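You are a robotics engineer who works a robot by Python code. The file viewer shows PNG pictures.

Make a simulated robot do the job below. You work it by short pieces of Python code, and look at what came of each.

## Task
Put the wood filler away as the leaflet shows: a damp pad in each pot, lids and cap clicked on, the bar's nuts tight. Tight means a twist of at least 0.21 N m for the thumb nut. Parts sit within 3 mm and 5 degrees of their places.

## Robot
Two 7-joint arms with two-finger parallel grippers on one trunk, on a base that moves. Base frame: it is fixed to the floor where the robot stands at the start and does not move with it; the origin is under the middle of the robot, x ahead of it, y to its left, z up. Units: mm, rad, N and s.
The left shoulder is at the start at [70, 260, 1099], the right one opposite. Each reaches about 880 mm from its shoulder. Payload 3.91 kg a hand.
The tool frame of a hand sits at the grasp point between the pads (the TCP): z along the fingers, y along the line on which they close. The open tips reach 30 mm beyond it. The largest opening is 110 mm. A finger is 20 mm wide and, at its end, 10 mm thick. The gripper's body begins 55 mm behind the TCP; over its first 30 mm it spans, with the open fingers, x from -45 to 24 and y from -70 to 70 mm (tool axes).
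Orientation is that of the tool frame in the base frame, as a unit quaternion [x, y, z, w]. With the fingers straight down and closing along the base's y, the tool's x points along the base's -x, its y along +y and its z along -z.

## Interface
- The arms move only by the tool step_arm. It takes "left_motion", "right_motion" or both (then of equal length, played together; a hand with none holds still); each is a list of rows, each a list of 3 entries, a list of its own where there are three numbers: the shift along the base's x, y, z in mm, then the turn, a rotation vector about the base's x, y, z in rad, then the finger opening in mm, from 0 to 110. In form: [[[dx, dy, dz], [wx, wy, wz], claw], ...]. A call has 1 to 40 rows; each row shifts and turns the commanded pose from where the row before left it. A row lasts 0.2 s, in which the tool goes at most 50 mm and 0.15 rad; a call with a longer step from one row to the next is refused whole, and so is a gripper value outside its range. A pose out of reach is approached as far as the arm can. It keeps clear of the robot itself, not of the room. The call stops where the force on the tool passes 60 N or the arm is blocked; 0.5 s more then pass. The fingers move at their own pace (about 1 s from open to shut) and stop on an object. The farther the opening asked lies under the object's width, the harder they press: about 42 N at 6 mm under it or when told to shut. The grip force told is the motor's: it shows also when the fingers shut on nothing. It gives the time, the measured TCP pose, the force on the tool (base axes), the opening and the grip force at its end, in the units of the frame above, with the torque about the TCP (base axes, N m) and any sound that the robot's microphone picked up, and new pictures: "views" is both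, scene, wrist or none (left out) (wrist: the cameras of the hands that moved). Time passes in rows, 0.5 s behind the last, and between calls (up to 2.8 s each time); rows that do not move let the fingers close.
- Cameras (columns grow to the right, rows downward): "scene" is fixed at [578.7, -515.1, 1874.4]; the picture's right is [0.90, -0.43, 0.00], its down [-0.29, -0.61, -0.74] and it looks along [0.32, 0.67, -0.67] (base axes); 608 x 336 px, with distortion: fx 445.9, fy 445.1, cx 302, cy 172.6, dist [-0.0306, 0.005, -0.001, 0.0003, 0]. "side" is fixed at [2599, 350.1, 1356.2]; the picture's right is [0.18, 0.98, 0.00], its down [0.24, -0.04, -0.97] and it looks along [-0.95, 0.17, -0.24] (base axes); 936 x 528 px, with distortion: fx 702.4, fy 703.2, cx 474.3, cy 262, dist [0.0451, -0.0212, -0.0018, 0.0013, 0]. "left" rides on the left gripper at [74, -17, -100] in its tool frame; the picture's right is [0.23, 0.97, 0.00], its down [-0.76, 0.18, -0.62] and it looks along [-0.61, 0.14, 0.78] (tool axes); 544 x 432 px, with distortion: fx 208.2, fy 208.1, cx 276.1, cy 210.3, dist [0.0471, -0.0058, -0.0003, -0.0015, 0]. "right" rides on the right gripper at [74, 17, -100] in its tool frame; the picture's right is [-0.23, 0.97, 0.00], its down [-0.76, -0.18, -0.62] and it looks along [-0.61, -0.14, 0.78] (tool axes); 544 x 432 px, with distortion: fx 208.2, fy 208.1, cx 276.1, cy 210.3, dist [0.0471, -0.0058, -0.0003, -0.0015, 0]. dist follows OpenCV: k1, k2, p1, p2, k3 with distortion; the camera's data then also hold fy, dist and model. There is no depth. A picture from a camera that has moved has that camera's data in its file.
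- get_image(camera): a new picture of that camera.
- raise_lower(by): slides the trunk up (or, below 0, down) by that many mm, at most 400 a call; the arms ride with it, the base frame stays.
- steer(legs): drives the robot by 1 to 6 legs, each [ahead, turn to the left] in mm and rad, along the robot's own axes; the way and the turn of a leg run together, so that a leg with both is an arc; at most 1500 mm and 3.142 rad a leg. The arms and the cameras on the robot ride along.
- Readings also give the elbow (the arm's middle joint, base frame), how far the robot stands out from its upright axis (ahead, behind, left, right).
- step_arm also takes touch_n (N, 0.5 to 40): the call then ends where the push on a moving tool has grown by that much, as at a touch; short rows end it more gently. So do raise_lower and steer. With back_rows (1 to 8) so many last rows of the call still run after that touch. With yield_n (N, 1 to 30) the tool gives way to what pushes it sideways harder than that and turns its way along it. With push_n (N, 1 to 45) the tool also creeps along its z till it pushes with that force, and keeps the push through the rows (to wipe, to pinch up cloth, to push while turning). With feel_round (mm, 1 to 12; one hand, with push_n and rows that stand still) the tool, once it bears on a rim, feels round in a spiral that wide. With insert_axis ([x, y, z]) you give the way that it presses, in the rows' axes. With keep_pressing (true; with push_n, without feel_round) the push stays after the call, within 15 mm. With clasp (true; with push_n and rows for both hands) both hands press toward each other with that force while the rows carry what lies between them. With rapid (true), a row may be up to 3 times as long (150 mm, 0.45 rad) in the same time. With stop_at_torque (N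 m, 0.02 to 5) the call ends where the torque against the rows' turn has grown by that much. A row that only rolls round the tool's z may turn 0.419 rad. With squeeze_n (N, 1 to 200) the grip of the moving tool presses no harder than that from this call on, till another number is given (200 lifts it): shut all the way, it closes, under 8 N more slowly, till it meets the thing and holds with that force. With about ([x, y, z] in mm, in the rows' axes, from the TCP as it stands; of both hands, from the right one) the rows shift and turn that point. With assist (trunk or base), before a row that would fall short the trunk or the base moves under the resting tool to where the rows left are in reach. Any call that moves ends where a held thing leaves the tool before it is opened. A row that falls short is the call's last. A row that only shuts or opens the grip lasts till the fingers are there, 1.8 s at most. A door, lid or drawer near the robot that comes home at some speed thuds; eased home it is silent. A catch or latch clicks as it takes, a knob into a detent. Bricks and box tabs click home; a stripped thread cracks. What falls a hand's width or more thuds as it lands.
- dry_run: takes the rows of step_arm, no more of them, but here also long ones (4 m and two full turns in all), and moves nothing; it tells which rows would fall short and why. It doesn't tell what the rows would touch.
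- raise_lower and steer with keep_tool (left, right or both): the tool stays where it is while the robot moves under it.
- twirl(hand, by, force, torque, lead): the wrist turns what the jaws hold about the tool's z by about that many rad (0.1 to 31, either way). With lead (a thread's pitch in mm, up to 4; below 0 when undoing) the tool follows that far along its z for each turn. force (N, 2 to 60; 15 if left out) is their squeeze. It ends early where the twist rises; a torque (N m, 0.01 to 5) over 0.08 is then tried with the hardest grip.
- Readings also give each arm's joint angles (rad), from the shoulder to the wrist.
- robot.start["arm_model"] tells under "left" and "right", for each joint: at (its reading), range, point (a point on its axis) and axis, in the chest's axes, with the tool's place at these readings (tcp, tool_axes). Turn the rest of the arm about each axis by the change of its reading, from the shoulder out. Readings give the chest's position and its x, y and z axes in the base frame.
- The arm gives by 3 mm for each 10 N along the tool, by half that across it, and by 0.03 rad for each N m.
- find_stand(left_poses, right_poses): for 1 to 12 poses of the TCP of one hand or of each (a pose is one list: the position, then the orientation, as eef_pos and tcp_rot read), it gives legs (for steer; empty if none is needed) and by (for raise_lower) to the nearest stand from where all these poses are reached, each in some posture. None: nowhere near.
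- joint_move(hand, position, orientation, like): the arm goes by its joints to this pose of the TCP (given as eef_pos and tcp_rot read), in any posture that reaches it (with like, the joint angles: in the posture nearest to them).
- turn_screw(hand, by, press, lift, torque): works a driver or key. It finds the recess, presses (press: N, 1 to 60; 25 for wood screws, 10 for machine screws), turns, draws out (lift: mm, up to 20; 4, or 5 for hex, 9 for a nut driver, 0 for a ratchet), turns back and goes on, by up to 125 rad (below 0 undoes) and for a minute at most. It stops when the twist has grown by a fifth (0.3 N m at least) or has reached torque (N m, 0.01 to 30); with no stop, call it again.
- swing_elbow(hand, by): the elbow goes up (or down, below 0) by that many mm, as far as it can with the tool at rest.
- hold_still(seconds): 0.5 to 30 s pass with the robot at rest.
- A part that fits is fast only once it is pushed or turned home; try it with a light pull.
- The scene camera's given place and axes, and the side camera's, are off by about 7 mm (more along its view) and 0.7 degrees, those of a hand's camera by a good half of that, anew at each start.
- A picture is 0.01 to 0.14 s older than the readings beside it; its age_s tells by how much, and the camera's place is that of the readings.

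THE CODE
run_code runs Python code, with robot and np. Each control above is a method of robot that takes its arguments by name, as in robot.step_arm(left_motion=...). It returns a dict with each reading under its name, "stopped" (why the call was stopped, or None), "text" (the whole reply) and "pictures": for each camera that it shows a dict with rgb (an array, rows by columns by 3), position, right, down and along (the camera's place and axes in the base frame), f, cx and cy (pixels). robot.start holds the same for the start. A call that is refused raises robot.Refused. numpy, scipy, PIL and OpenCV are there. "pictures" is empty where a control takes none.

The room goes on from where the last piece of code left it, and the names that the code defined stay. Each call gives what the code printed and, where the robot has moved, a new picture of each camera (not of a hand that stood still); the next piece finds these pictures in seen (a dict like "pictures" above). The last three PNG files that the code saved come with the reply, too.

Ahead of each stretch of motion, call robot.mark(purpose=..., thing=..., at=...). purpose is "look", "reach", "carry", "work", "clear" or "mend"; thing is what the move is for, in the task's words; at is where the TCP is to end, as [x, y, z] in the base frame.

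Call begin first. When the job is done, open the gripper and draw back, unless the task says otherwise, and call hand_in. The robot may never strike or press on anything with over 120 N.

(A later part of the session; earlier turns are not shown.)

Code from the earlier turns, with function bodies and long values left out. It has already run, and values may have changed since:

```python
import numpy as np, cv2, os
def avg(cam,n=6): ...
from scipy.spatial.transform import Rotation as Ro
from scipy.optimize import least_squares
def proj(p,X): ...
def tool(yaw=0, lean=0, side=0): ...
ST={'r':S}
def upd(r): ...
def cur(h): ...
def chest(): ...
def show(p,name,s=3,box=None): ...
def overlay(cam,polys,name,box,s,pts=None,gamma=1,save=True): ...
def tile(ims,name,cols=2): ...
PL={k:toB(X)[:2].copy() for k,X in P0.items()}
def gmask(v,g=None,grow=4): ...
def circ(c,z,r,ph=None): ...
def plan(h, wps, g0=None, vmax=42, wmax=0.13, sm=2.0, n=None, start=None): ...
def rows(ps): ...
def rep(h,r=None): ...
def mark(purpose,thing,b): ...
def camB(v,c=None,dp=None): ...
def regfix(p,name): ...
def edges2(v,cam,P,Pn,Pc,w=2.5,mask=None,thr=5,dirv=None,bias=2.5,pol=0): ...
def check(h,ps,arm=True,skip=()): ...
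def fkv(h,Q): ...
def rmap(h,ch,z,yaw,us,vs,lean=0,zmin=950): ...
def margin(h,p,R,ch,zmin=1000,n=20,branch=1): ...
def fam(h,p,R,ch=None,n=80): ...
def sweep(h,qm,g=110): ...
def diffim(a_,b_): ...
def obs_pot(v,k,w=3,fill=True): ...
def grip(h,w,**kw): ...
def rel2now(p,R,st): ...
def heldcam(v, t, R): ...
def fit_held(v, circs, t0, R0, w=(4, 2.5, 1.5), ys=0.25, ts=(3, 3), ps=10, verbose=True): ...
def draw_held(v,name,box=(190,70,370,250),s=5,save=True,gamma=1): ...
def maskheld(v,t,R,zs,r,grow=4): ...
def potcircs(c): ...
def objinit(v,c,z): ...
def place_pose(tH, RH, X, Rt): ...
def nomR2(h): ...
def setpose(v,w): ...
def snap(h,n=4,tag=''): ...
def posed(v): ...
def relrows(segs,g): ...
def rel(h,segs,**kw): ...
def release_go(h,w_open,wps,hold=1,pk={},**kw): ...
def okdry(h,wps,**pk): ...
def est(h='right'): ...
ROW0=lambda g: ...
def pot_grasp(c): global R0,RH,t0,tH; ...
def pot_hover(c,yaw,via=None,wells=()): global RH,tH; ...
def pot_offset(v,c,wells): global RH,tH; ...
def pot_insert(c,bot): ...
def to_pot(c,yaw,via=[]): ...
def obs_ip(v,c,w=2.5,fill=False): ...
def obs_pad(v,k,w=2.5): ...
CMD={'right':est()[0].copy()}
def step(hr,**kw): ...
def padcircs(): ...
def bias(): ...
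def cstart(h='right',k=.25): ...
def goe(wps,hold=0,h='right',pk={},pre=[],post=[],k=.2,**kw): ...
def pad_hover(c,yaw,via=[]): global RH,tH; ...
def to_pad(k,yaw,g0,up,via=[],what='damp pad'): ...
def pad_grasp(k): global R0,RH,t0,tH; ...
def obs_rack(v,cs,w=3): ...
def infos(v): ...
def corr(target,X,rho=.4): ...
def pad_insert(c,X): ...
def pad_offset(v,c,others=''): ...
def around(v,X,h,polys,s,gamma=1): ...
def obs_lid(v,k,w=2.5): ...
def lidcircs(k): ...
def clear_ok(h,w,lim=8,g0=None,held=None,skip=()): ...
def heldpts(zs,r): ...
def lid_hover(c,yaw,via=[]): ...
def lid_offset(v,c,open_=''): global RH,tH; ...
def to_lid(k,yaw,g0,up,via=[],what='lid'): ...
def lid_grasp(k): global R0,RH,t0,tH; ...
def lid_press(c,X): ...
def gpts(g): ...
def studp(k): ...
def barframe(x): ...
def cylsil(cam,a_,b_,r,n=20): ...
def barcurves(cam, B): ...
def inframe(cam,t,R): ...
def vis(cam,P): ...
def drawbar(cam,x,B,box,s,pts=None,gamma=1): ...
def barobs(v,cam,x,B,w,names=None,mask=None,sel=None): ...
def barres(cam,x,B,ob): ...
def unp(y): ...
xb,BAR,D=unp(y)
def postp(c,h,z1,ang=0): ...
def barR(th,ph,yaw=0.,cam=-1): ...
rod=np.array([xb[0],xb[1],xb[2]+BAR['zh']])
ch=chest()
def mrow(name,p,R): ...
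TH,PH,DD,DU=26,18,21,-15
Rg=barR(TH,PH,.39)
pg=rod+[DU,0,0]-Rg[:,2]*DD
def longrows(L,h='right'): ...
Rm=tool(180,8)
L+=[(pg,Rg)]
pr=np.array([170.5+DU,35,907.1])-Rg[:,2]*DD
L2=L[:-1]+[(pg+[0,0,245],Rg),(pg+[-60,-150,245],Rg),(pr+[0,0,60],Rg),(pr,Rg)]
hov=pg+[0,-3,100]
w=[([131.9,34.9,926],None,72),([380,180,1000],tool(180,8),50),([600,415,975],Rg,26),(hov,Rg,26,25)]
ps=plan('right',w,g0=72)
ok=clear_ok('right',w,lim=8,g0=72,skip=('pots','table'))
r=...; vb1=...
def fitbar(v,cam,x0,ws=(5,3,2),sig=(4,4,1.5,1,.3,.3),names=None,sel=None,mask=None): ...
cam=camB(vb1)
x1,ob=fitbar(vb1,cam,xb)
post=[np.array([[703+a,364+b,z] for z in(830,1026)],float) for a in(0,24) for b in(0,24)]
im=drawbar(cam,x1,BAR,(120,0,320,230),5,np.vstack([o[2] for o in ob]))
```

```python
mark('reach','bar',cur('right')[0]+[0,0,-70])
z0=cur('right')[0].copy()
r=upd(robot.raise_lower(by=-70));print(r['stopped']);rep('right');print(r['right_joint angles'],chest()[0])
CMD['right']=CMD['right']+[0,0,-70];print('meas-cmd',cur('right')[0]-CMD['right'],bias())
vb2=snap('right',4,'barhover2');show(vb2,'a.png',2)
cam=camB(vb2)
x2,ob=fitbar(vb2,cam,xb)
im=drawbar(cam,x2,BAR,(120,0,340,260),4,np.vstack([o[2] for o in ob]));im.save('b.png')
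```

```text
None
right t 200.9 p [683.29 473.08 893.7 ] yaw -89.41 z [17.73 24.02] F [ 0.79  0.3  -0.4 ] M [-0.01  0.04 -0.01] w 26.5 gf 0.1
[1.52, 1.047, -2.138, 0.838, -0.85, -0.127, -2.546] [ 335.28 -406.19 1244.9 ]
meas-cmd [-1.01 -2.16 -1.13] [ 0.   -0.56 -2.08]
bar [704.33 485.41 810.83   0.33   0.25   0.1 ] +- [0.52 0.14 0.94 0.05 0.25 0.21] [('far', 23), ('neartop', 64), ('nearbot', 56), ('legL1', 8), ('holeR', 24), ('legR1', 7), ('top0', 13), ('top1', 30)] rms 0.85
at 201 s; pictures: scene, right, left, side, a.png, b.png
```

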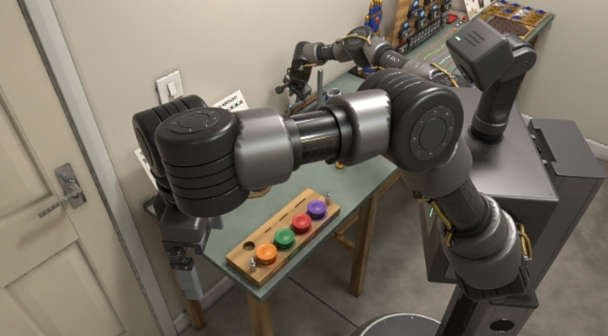

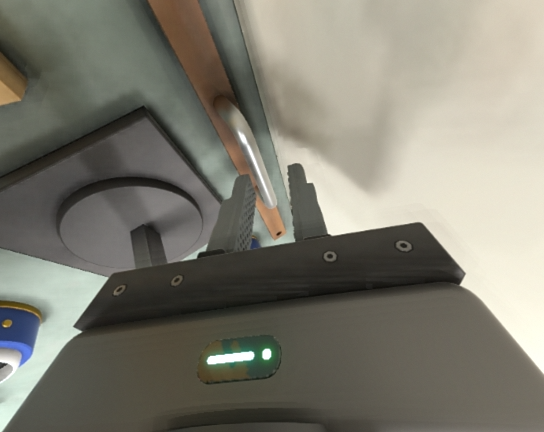

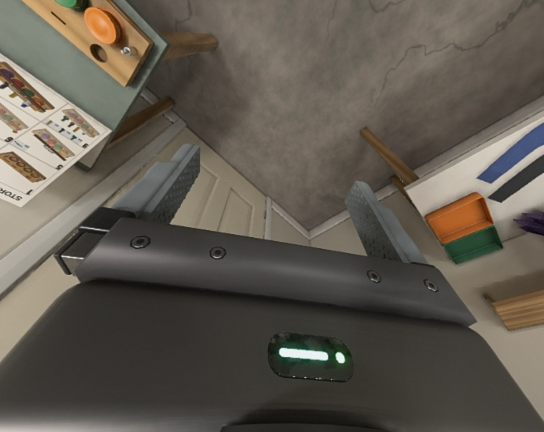

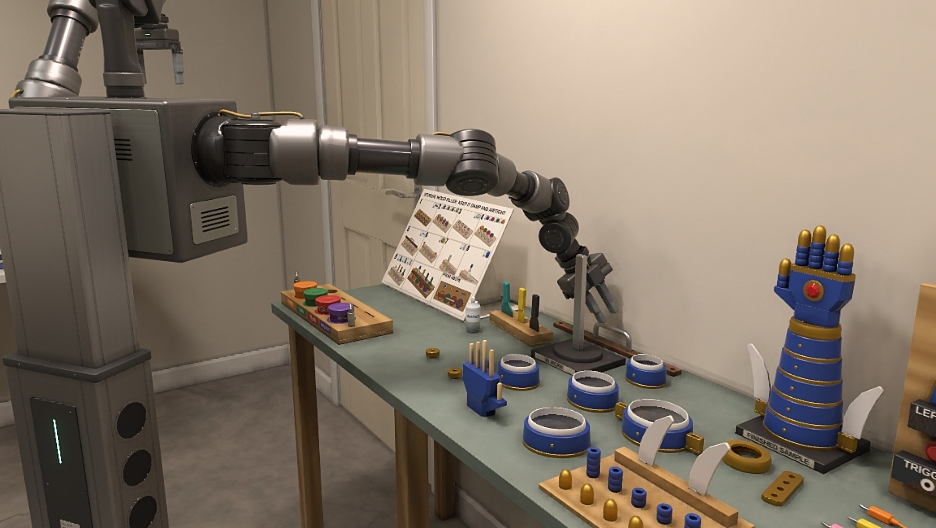

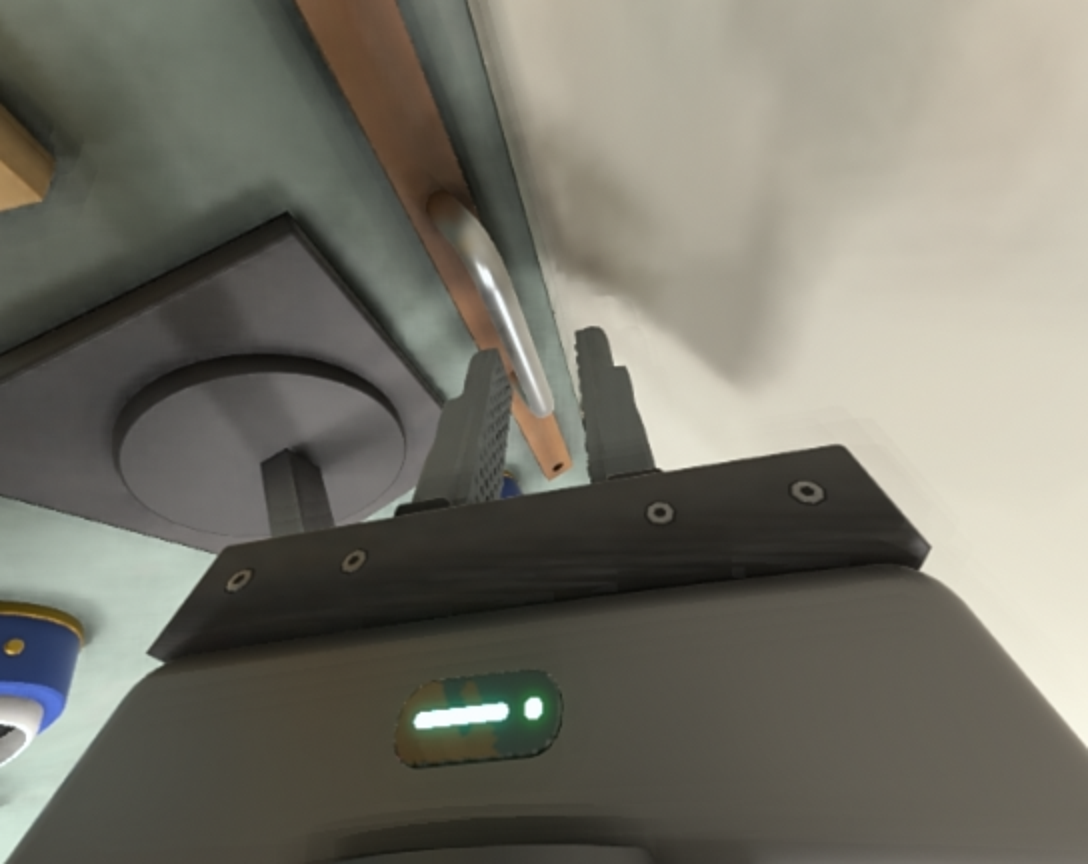

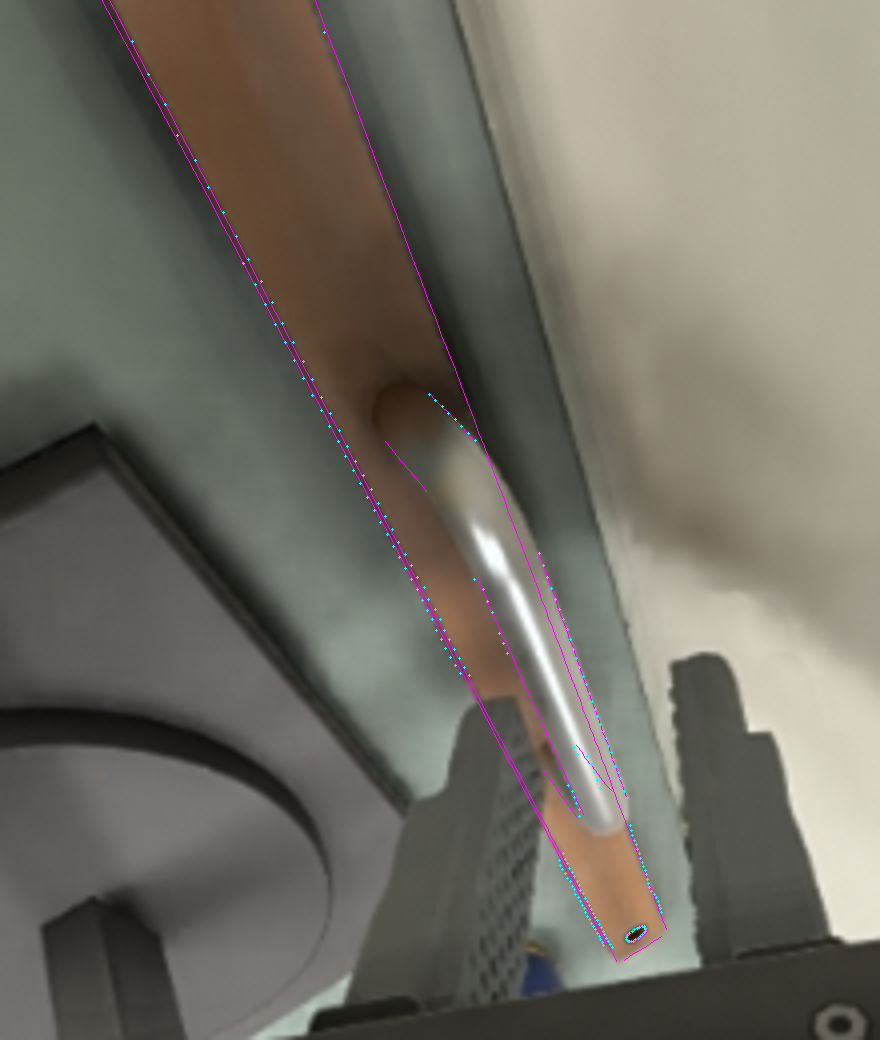

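```python
rod2=np.array([704.8,485.5,810.2+BAR['zh']]);pg2=rod2+[DU,0,0]-Rg[:,2]*DD
p0,R0=posed(vb2);d=pg2-p0;print(p0,d)
rv=Ro.from_matrix(barR(TH,PH,.35)@R0.T).as_rotvec();print(np.degrees(rv))
d1=d+[-1.5,-5,14]
mark('reach','bar',pg2)
r=rel('right',[(d1,4,26,rv*.6),(d-d1,4,26)],touch_n=6);print(r['stopped']);rep('right')
vb3=snap('right',4,'bargrasp0');show(vb3,'a.png',2)
x3,ob=fitbar(vb3,camB(vb3),xb)
p0,R0=posed(vb3);t_,R_=barframe(x3);print('rod in tool',R0.T@(t_+R_@[DU,0,BAR['zh']]-p0),'axis',R0.T@R_[:,0])
```

```text
[682.52 473.7  893.6 ] [  0.85   3.   -30.19]
[ 0.03  0.17 -0.12]
right t 202.9 p [684.67 477.39 862.4 ] yaw -89.41 z [17.73 24.02] F [0.02 0.54 0.8 ] M [ 0.03 -0.01  0.02] w 26.5 gf 0.0
   meas-cmd [-0.49 -0.84 -2.24]
None
right t 202.9 p [684.67 477.39 862.4 ] yaw -89.41 z [17.73 24.02] F [0.02 0.54 0.8 ] M [ 0.03 -0.01  0.02] w 26.5 gf 0.0
bar [705.01 486.28 809.21   0.28  -0.18   0.12] +- [0.42 0.1  0.63 0.07 0.35 0.18] [('far', 4), ('neartop', 38), ('nearbot', 33), ('legL0', 8), ('legL1', 7), ('legR0', 8), ('legR1', 8), ('top0', 25), ('top1', 19)] rms 1.15
rod in tool [ 0.56 -0.47 20.73] axis [-0.95 -0.    0.31]
at 203 s; pictures: scene, right, side, a.png
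```

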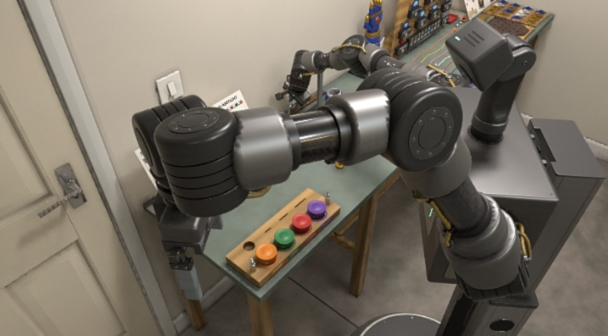

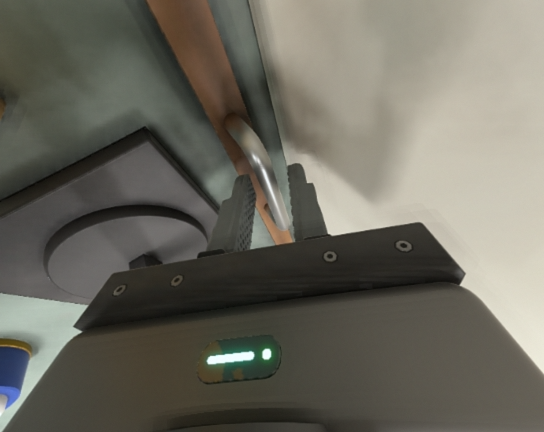

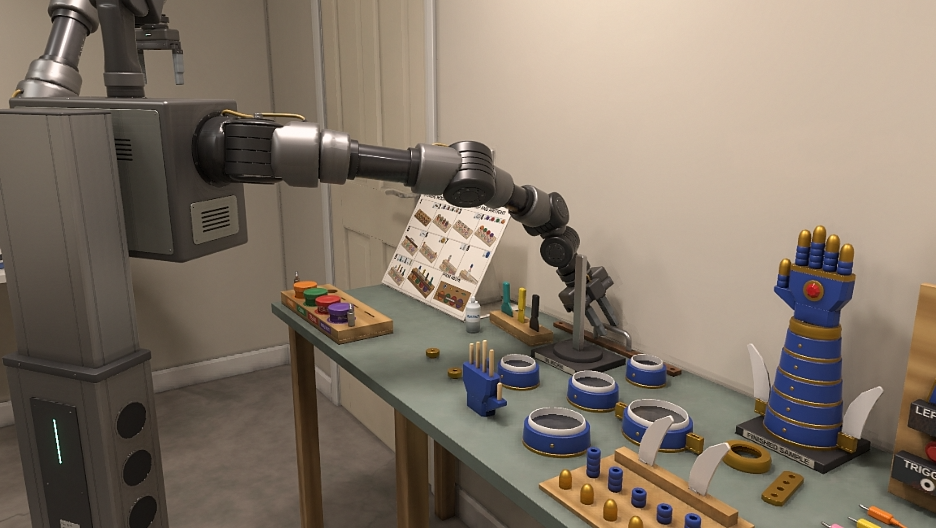

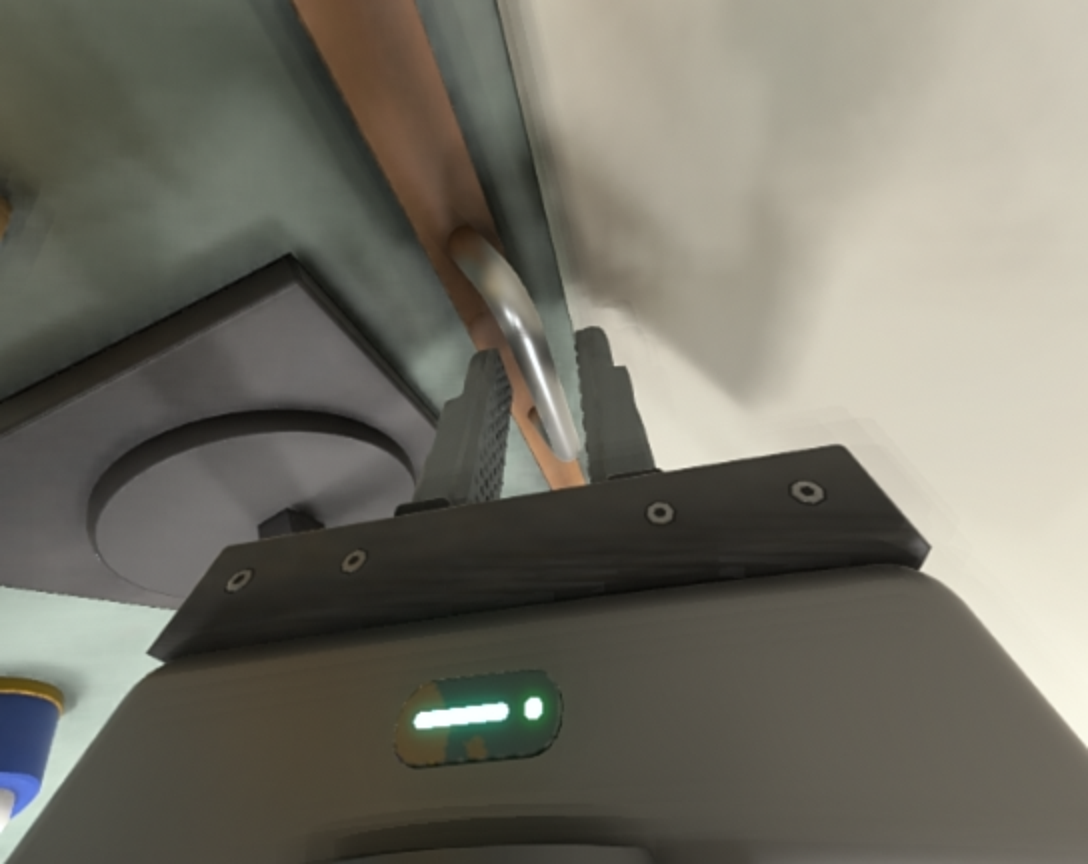

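```python
r=grip('right',0,squeeze_n=42);rep('right')
vb4=snap('right',4,'bargrasp1')
def barinhand(v,x0=None,**kw):
    p0,R0=posed(v)
    x,ob=fitbar(v,camB(v),x0,**kw);t_,R_=barframe(x)
    tH=R0.T@(t_-p0);RH_=R0.T@R_
    print('rod in tool',(tH+RH_@[DU,0,BAR['zh']]).round(2),'axis',RH_[:,0].round(4),'up',RH_[:,2].round(4));return x,ob,tH,RH_
x4,ob,tB4,RB4=barinhand(vb4,x3)
if 8<ST['r']['right_grip_width']<13:
    mark('carry','bar',cur('right')[0]+[0,0,70])
    r=upd(robot.raise_lower(by=70));print(r['stopped']);rep('right');print(r['right_joint angles'],chest()[0]);CMD['right']=CMD['right']+[0,0,70]
    vb5=snap('right',4,'barlift');show(vb5,'a.png',2)
    x0=x4+np.r_[posed(vb5)[0]-posed(vb4)[0],0,0,0]
    x5,ob,tB5,RB5=barinhand(vb5,x0,sig=(2,2,2,1,2,2))
    drawbar(camB(vb5),x5,BAR,(120,0,340,260),4,np.vstack([o[2] for o in ob])).save('b.png')
```

```text
right t 203.7 p [684.7  477.71 862.2 ] yaw -89.53 z [17.75 24.01] F [ 0.77 -0.23  0.9 ] M [ 0.07  0.03 -0.02] w 10.9 gf 42.4
   meas-cmd [-0.46 -0.52 -2.44]
right t 203.7 p [684.7  477.71 862.2 ] yaw -89.53 z [17.75 24.01] F [ 0.77 -0.23  0.9 ] M [ 0.07  0.03 -0.02] w 10.9 gf 42.4
bar [709.77 488.33 785.12  -0.01  -0.21   0.01] +- [0.74 0.26 1.74 0.11 0.3  0.34] [('neartop', 33), ('nearbot', 30), ('legL1', 6), ('top1', 10)] rms 2.0
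rod in tool [ 3.02 -9.34 43.43] axis [-0.95 -0.01  0.31] up [-0.28  0.44 -0.85]
None
right t 205.2 p [684.64 475.87 932.7 ] yaw -89.46 z [17.6  23.96] F [ 0.06  0.63 -0.4 ] M [-0.03  0.01 -0.01] w 10.9 gf 41.8
[1.419, 1.0, -2.128, 0.74, -0.785, -0.077, -2.543] [ 335.02 -403.56 1315.4 ]
bar [725.02 490.43 827.67   0.48   0.58  -7.27] +- [1.82 0.33 2.11 0.44 2.04 0.43] [('far', 4), ('nearbot', 49), ('legL1', 5), ('top0', 11), ('top1', 14)] rms 2.34
rod in tool [ -2.08 -14.89  75.09] axis [-0.95 -0.01  0.32] up [-0.27  0.55 -0.79]
at 205 s; pictures: scene, right, left, side, a.png, b.png
```

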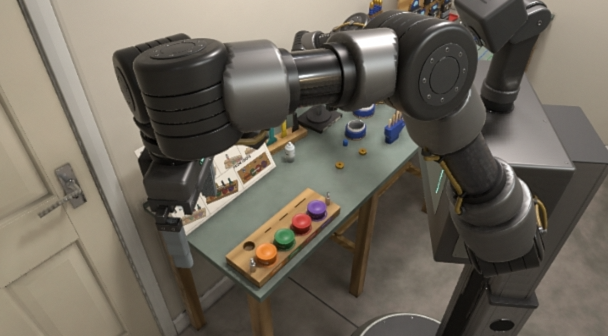

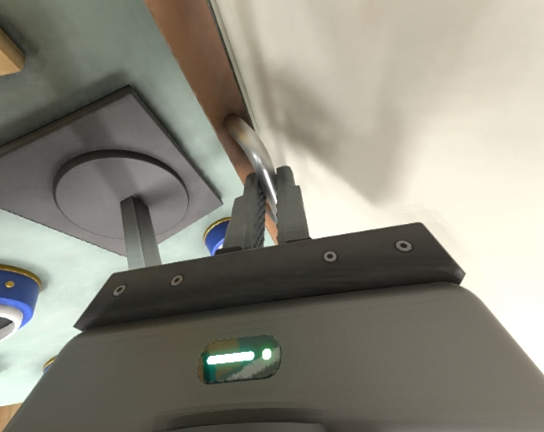

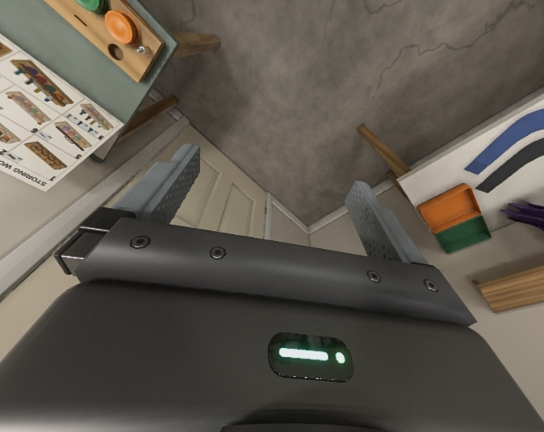

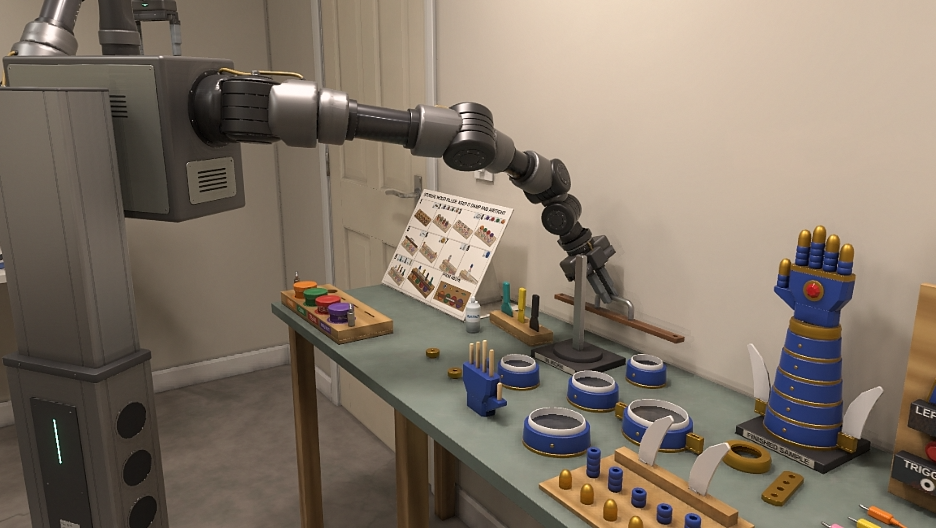

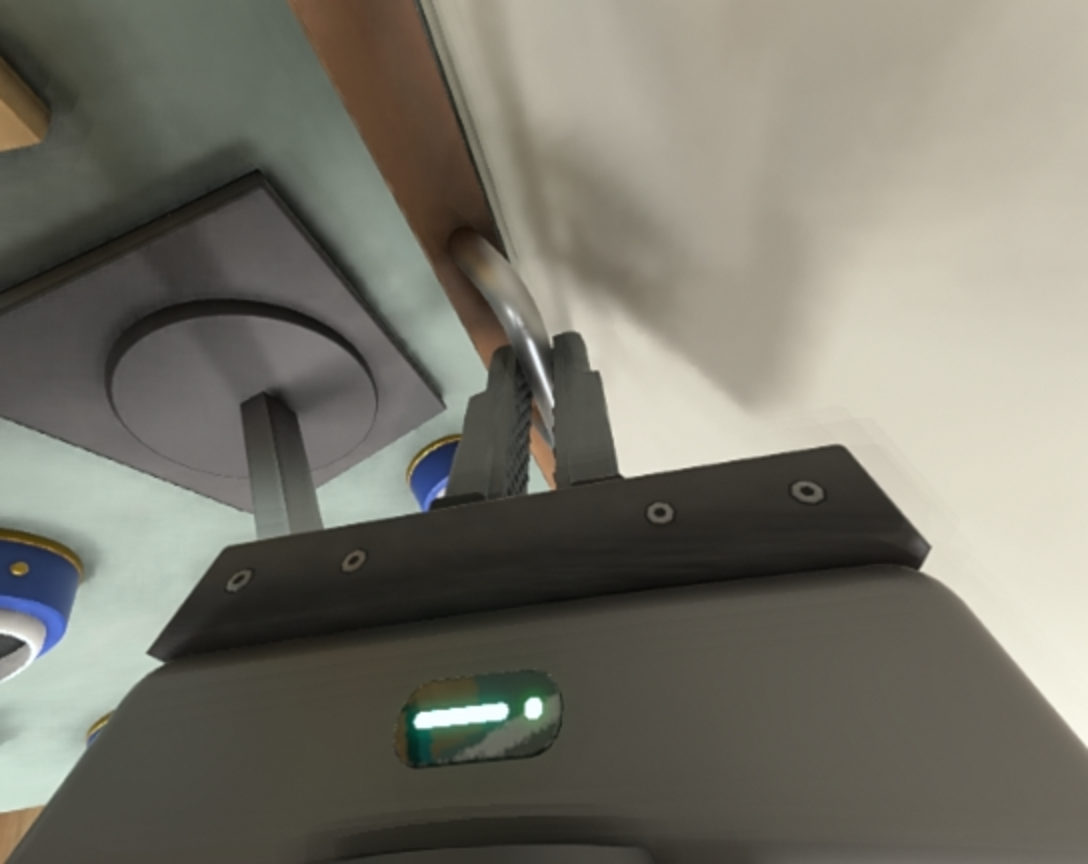

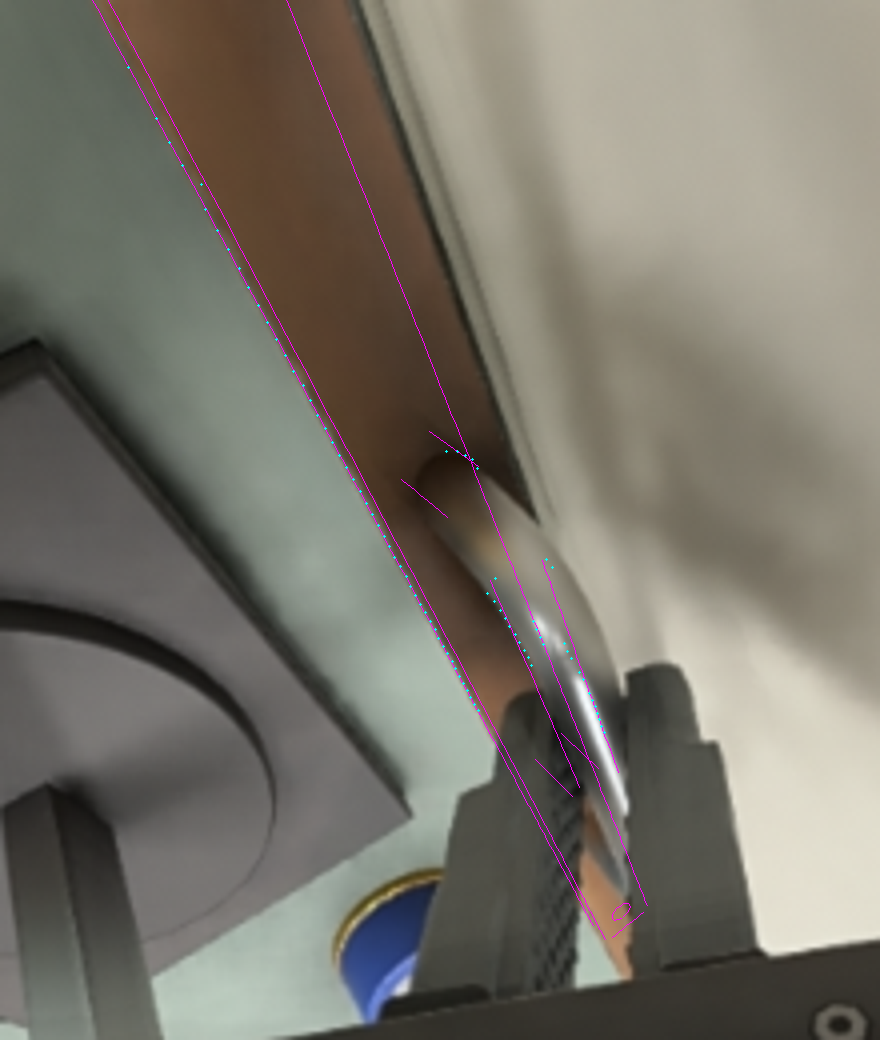

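```python
p0,R0=posed(vb3);t_,R_=barframe(x3);tB3=R0.T@(t_-p0);RB3=R0.T@R_
def drawheldbar(v,t,R,box,s,pts=None,gamma=.7):
    c=heldcam(v,t,R);cs=barcurves(c,BAR);polys=[q[0][vis(c,q[0])] for q in cs.values()]
    polys+=[circ((s_*BAR['leg'],0),0,BAR['rr']) for s_ in(-1,1)]
    return overlay(c,[p for p in polys if len(p)>1],'',box,s,pts,gamma,False)
box=(135,0,315,250)
tile([drawheldbar(v,tB3,RB3,box,3.6) for v in(vb3,vb4,vb5)],'a.png',3)
box=(205,95,305,250)
tile([overlay(camB(v),[],'',box,6,None,.7,False) for v in(vb3,vb4,vb5)],'b.png',3)
```

```text
at 205 s; pictures: a.png, b.png
```

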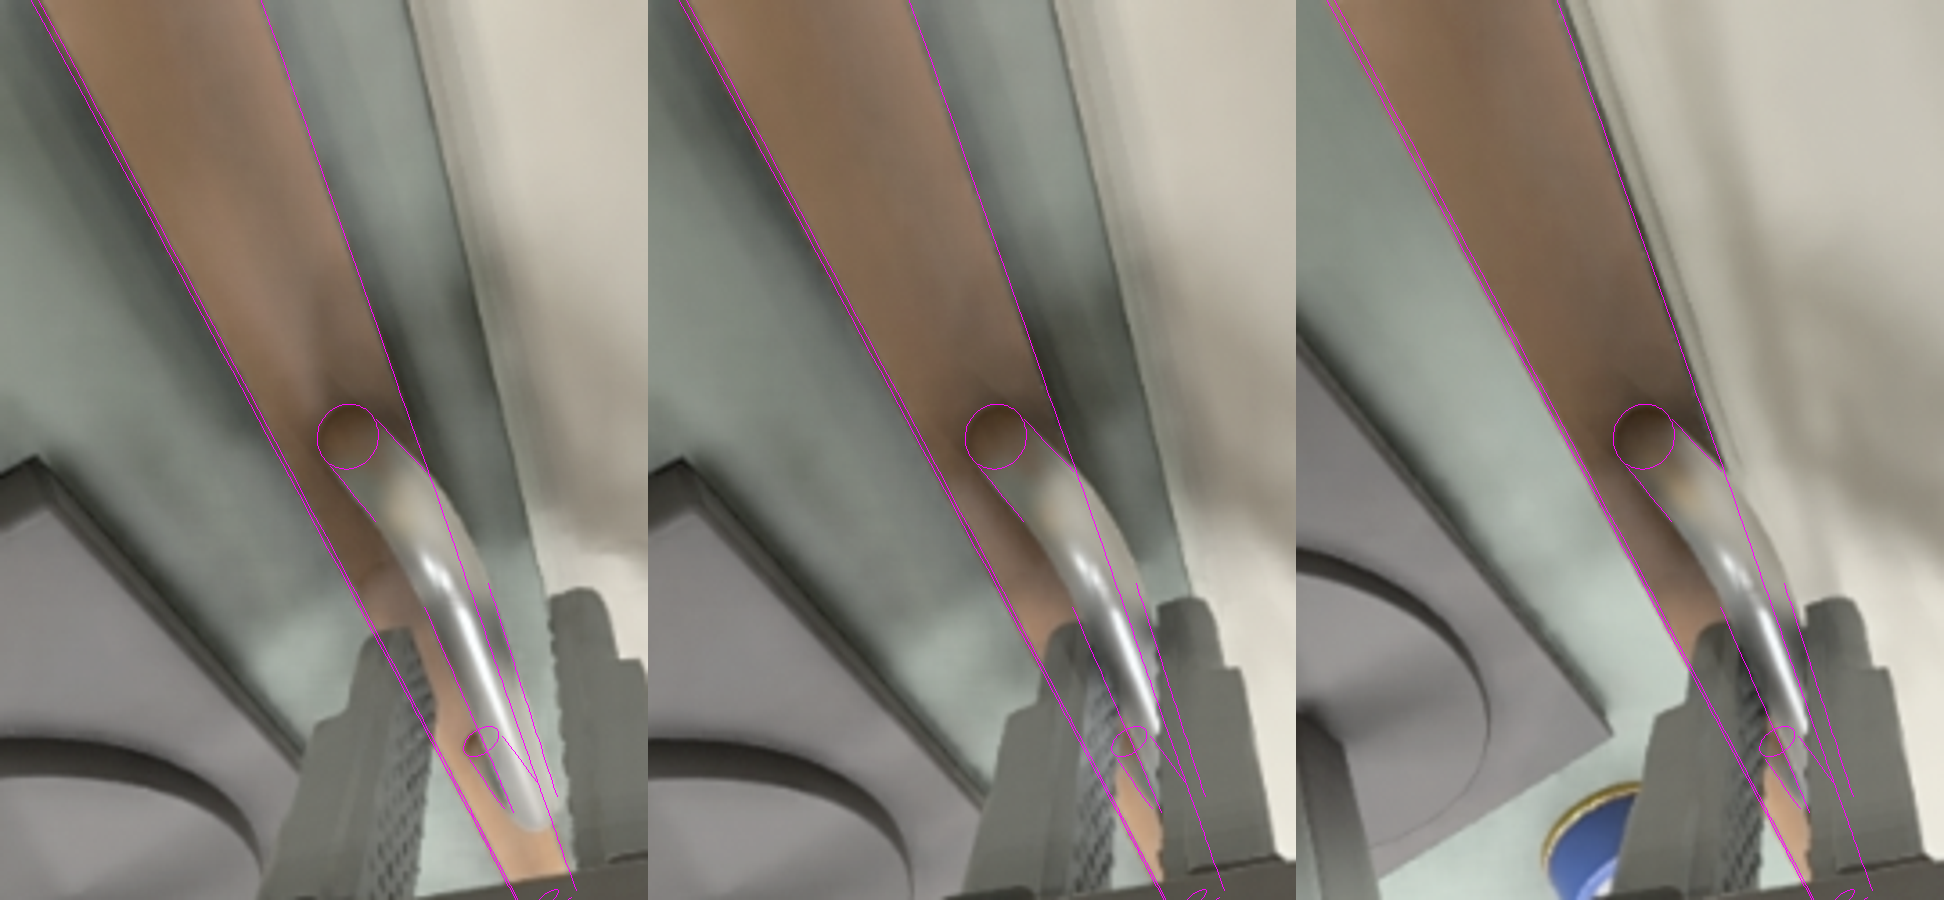

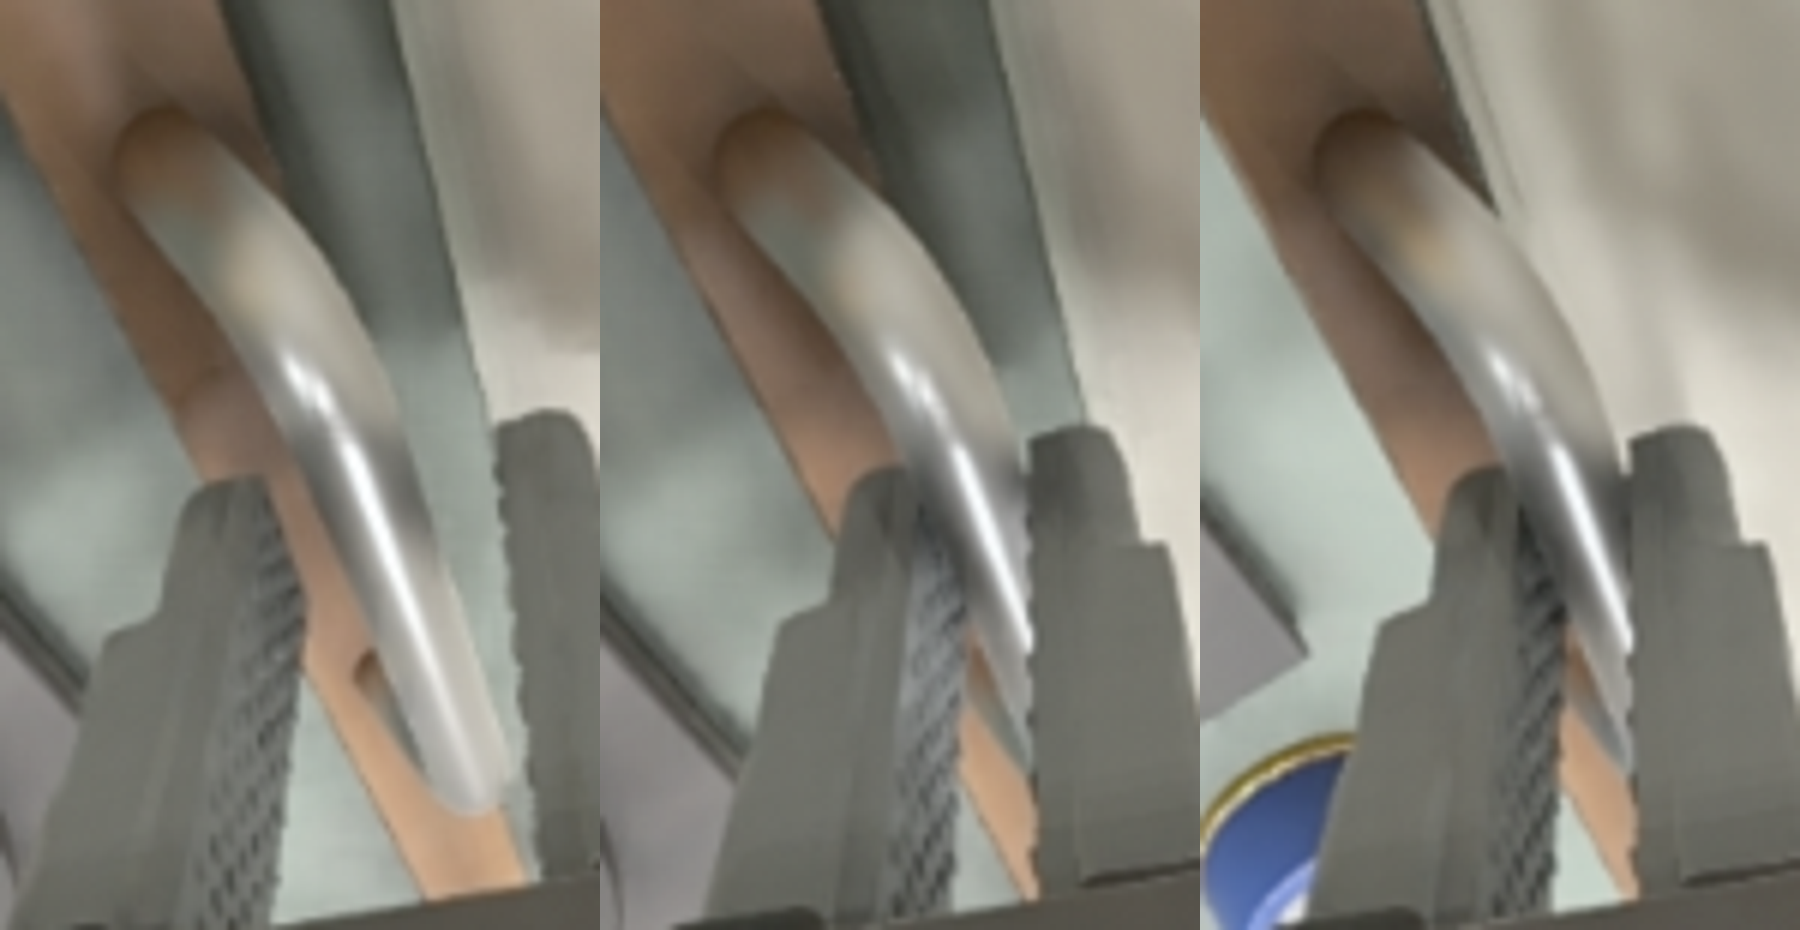

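```python
def hbcurves(c):
    cs=barcurves(c,BAR);out={k:cs[k] for k in('far','nearbot','legL0','legL1','top0','top1','legR0','legR1')}
    ph=np.radians(np.linspace(110,250,15));cc=(-BAR['leg'],0)
    out['base']=(circ(cc,0,BAR['rr'],ph),circ(cc,0,BAR['rr'],ph+.01),np.array([[-BAR['leg'],0,0]]*15))
    return out
HD={'far':(-1,1,.3),'nearbot':(-1,1,.3),'base':(1,.7,.5)}
def fithb(v,t0,R0,ws=(2,1.5),names=None,sig=(1,1,1,.5,1,1),pad=True,xm=None,verbose=True):
    m=gmask(v,grow=1);x=np.zeros(6)
    if v['grip']<14:
        pass
    if xm is not None: m=m|xm
    def pose(x): return t0+R0@x[:3],R0@Ro.from_euler('zyx',x[3:],degrees=True).as_matrix()
    for w_ in ws:
        c=heldcam(v,*pose(x));ob=[]
        for k,(P,Pn,Pc) in hbcurves(c).items():
            if names is not None and k not in names: continue
            ok=np.where(vis(c,P))[0]
            if k=='far': ok=ok[P[ok,0]<-48]
            if len(ok)<3: continue
            I,uv,n=edges2(v,c,P[ok],Pn[ok],Pc[ok],w_,m,dirv=HD.get(k),thr=4)
            if len(I)>=3: ob.append((k,ok[I],uv,n))
        def res(x):
            t,R=pose(x);c=heldcam(v,t,R);cs=hbcurves(c)
            r_=[((proj(c,cs[k][0][I])-uv)*n).sum(1)/.3*min(1,np.sqrt(8/len(I))) for k,I,uv,n in ob]+[x/np.array(sig)]
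            if pad: r_.append([(t+R@[DU,0,BAR['zh']])[1]/.4,np.degrees(R[1,0])/.15])
            return np.concatenate(r_)
        s=least_squares(res,x,loss='soft_l1',f_scale=.7);x=s.x
    t,R=pose(x)
    if verbose: print('dx',x.round(2),'+-',np.sqrt(np.diag(np.linalg.inv(s.jac.T@s.jac))).round(2),[(k,len(I)) for k,I,_,_ in ob],'rms',np.sqrt(np.mean(s.fun**2)).round(2),'rod',(t+R@[DU,0,BAR['zh']]).round(2),'yawH',np.degrees(R[1,0]).round(2))
    v['_hb']=np.vstack([o[2] for o in ob]);return t,R
nm=('far','nearbot','legL0','legL1','top0','top1','base')
a3=fithb(vb3,tB3,RB3,pad=False);a3b=fithb(vb3,tB3,RB3,pad=False,names=nm);a4=fithb(vb4,tB3,RB3,names=nm,pad=False);a5=fithb(vb5,tB3,RB3,names=nm,pad=False);a5=fithb(vb5,tB3,RB3,names=nm)
tile([drawheldbar(v,*a,(135,0,315,250),3.6,v['_hb']) for v,a in((vb3,a3),(vb4,a4),(vb5,a5))],'a.png',3)
tB,RBr=a5
barpts=np.array([[x,y,z] for x in np.linspace(-181,181,25) for y in(-12,12) for z in(0,-9.2)])@RBr.T+tB
sc=(PL['sL']+PL['sR'])/2;syaw=np.degrees(np.arctan2(*(PL['sR']-PL['sL'])[::-1]))
def barplace(zbot,c=None,yaw=None,tB_=None,RB_=None):
    tB_=tB if tB_ is None else tB_;RB_=RBr if RB_ is None else RB_
    Rb=Ro.from_euler('z',syaw if yaw is None else yaw,degrees=True).as_matrix();R=Rb@RB_.T
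    return np.r_[sc if c is None else c,zbot+BAR['th']]-R@tB_,R
ph_,Rh_=barplace(895);print(ph_,np.degrees(Ro.from_matrix(Rh_@Rg.T).as_rotvec()))
p0=cur('right')[0]
w=[([684,473,1118],None,0,36),([600,330,1115],None,0),(ph_+[20,20,55],Rh_,0),(ph_,Rh_,0,18)]
ps=plan('right',w);print(len(ps));check('right',ps,skip=('table',))
print(clear_ok('right',w,lim=8,held=barpts,skip=('table',)))
```

```text
dx [ 0.15 -0.    1.06 -0.05 -0.91  0.39] +- [0.3  0.1  0.67 0.08 0.48 0.19] [('far', 11), ('nearbot', 61), ('legL0', 8), ('legL1', 8), ('top0', 30), ('top1', 28), ('legR0', 8), ('legR1', 7), ('base', 13)] rms 0.8 rod [ 0.69 -0.32 19.81] yawH 0.2
dx [-0.03 -0.23  2.4  -0.23 -1.93  0.57] +- [0.31 0.13 0.86 0.1  0.62 0.21] [('far', 11), ('nearbot', 58), ('legL0', 8), ('legL1', 8), ('top0', 30), ('top1', 26), ('base', 12)] rms 0.6 rod [ 1.12 -0.12 18.53] yawH 0.48
dx [-0.19 -0.44  2.93 -0.23 -1.97 -0.65] +- [0.41 0.18 1.48 0.13 0.94 0.29] [('far', 11), ('nearbot', 41), ('legL0', 8), ('legL1', 8), ('top0', 7), ('top1', 3), ('base', 14)] rms 0.82 rod [ 1.22  0.59 18.26] yawH 0.53
dx [-1.81 -0.38  2.81  0.11  1.49 -0.57] +- [0.3  0.18 1.33 0.13 0.93 0.26] [('far', 18), ('nearbot', 44), ('legL0', 7), ('legL1', 8), ('top0', 6), ('base', 15)] rms 0.69 rod [ 0.51  0.87 17.7 ] yawH -0.7
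dx [-1.92 -0.49  3.99  0.03  0.55 -0.34] +- [0.29 0.16 1.12 0.11 0.8  0.24] [('far', 18), ('nearbot', 44), ('legL0', 7), ('legL1', 8), ('top0', 6), ('base', 15)] rms 0.8 rod [ 0.88  1.07 16.59] yawH -0.35
[151.16  26.84 953.36] [ 0.2  -0.53 -0.02]
29
{'wall': (13, 'hand', 0), 'post': (15, 'hand', 0), 'pots': (59, 'hand', 28)} ikerr 0.0 q [ 1.66 -0.25 -2.23  1.64 -1.44  0.02 -0.61]
elbow [ 207.16   32.62 1326.61] j5 [  68.3   -87.01 1180.85] j6 [  91.44  -53.26 1114.96] reach 484.9445673661507
clear {'wall': (13, 0), 'post': (15, 0), 'rings': (30, 0), 'studs': (10, 28), 'pots': (33, 28)}
True
at 205 s; pictures: scene, side, a.png
```

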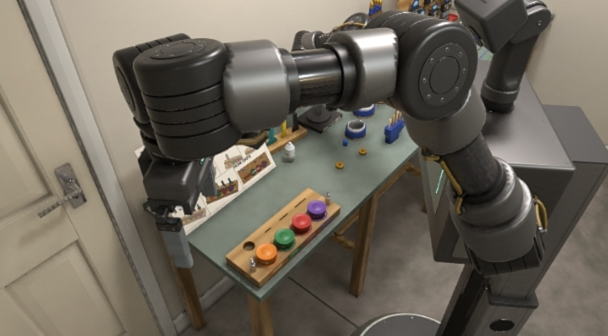

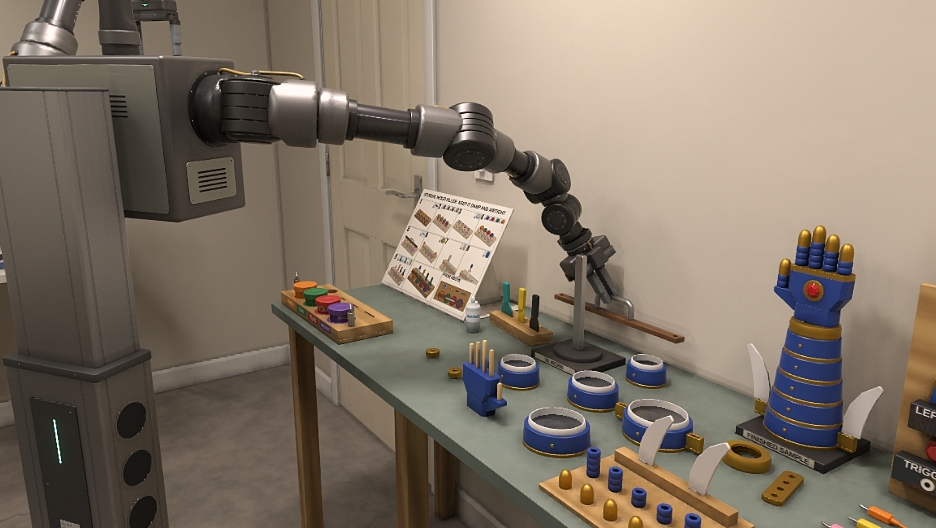

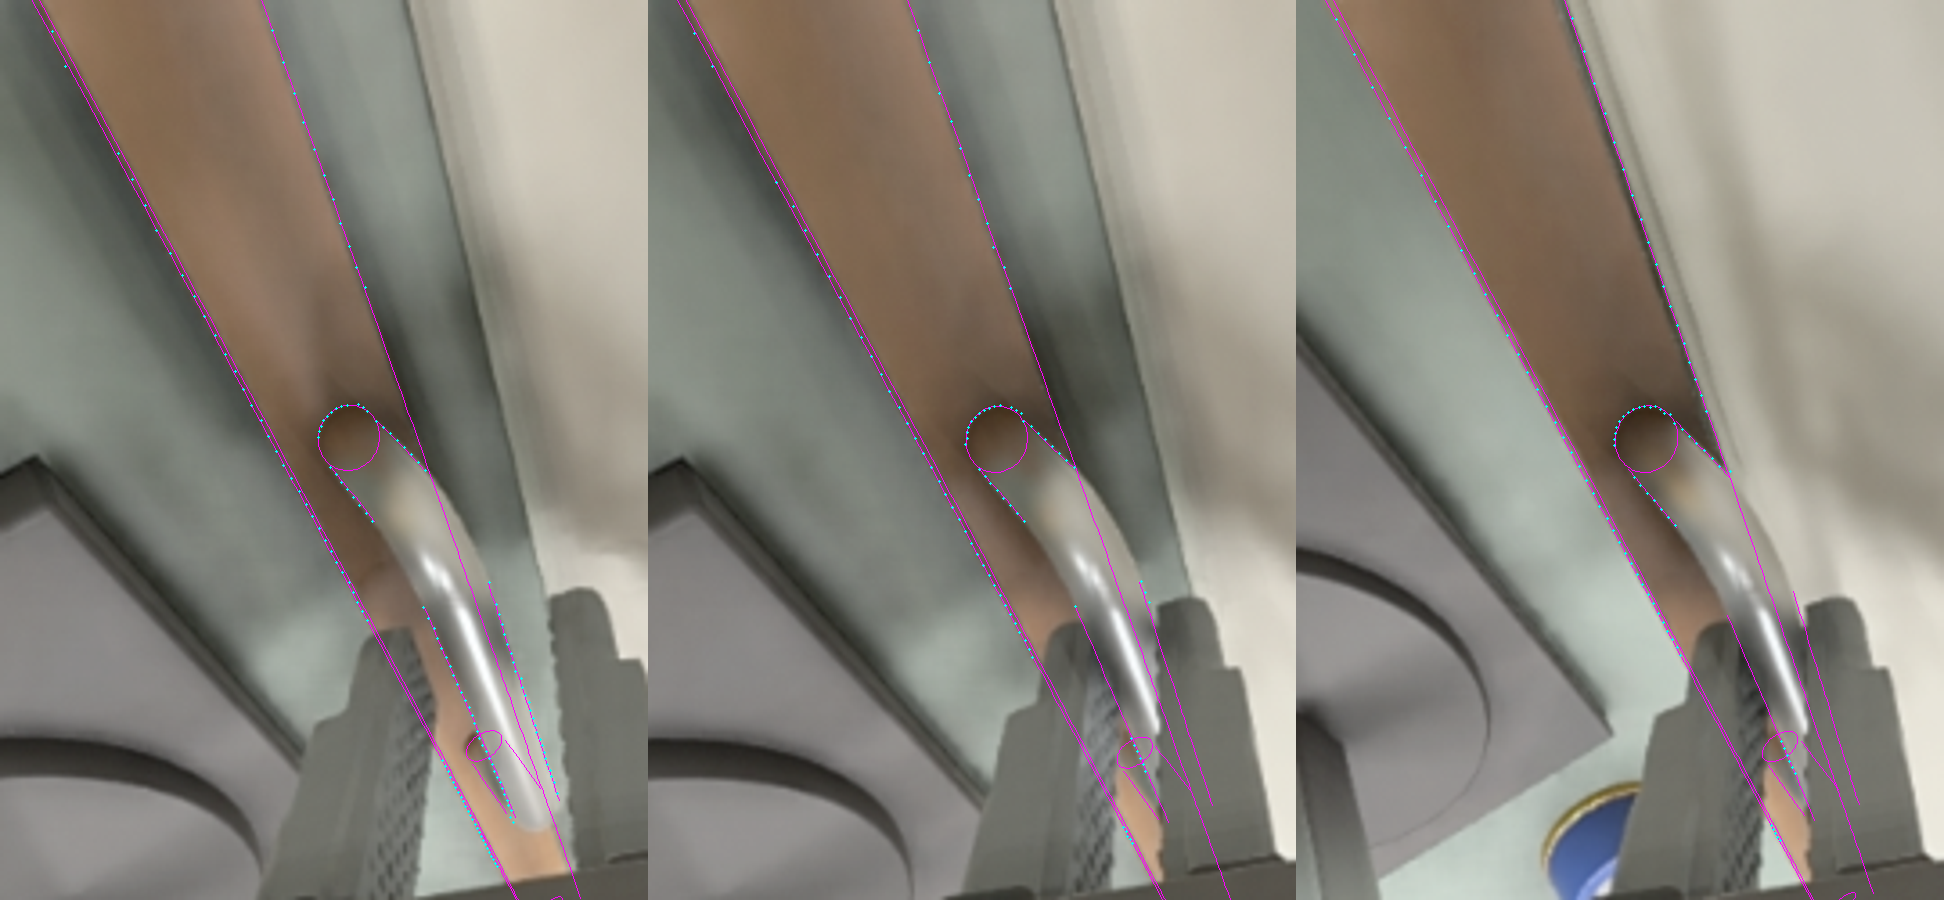

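```python
vs2=regfix(avg('scene',10),'scene');vd2=regfix(avg('side',10),'side');vl2=snap('left',10,'rackref')
p0,R0=posed(vb4);print(p0,posed(vb3)[0],posed(vb5)[0])
xg=np.array([705.0,486.3,809.4,.30,0,0]);t_,R_=barframe(xg)
tB=R0.T@(t_-p0);RBr=R0.T@R_;print('rod',tB+RBr@[DU,0,BAR['zh']],np.degrees(RBr[1,0]))
def barworld(v,t=None,R=None):
    t=tB if t is None else t;R=RBr if R is None else R
    p0,R0=posed(v);return np.r_[p0+R0@t,Ro.from_matrix(R0@R).as_euler('zyx',degrees=True)]
xw=barworld(vb5);print(xw)
im1=drawbar(camB(vd2),xw,BAR,(545,280,695,355),8,None,.8)
c=camB(vs2);polys=[circ(PL[k],862.7,8) for k in('sL','sR')]+[circ(PL[k],884.3,3) for k in('sL','sR')]+[circ(PL['w'+k],831.8,33.3) for k in 'OGRP']+[circ(PL['wB'],831.8,17.9)]
im2=overlay(c,polys,'',(220,180,350,295),9,None,.8,False)
im3=overlay(camB(vl2),polys,'',(60,0,190,95),9,None,.8,False)
im1.save('a.png');im2.save('b.png');im3.save('c.png')
```

```text
[684.05 478.11 862.35] [684.04 477.8  862.5 ] [685.23 477.07 932.94]
rod [ 0.35 -0.52 20.34] -0.143951395177214
[706.12 485.17 879.95   0.41   0.05  -0.14]
at 205 s; pictures: a.png, b.png, c.png
```

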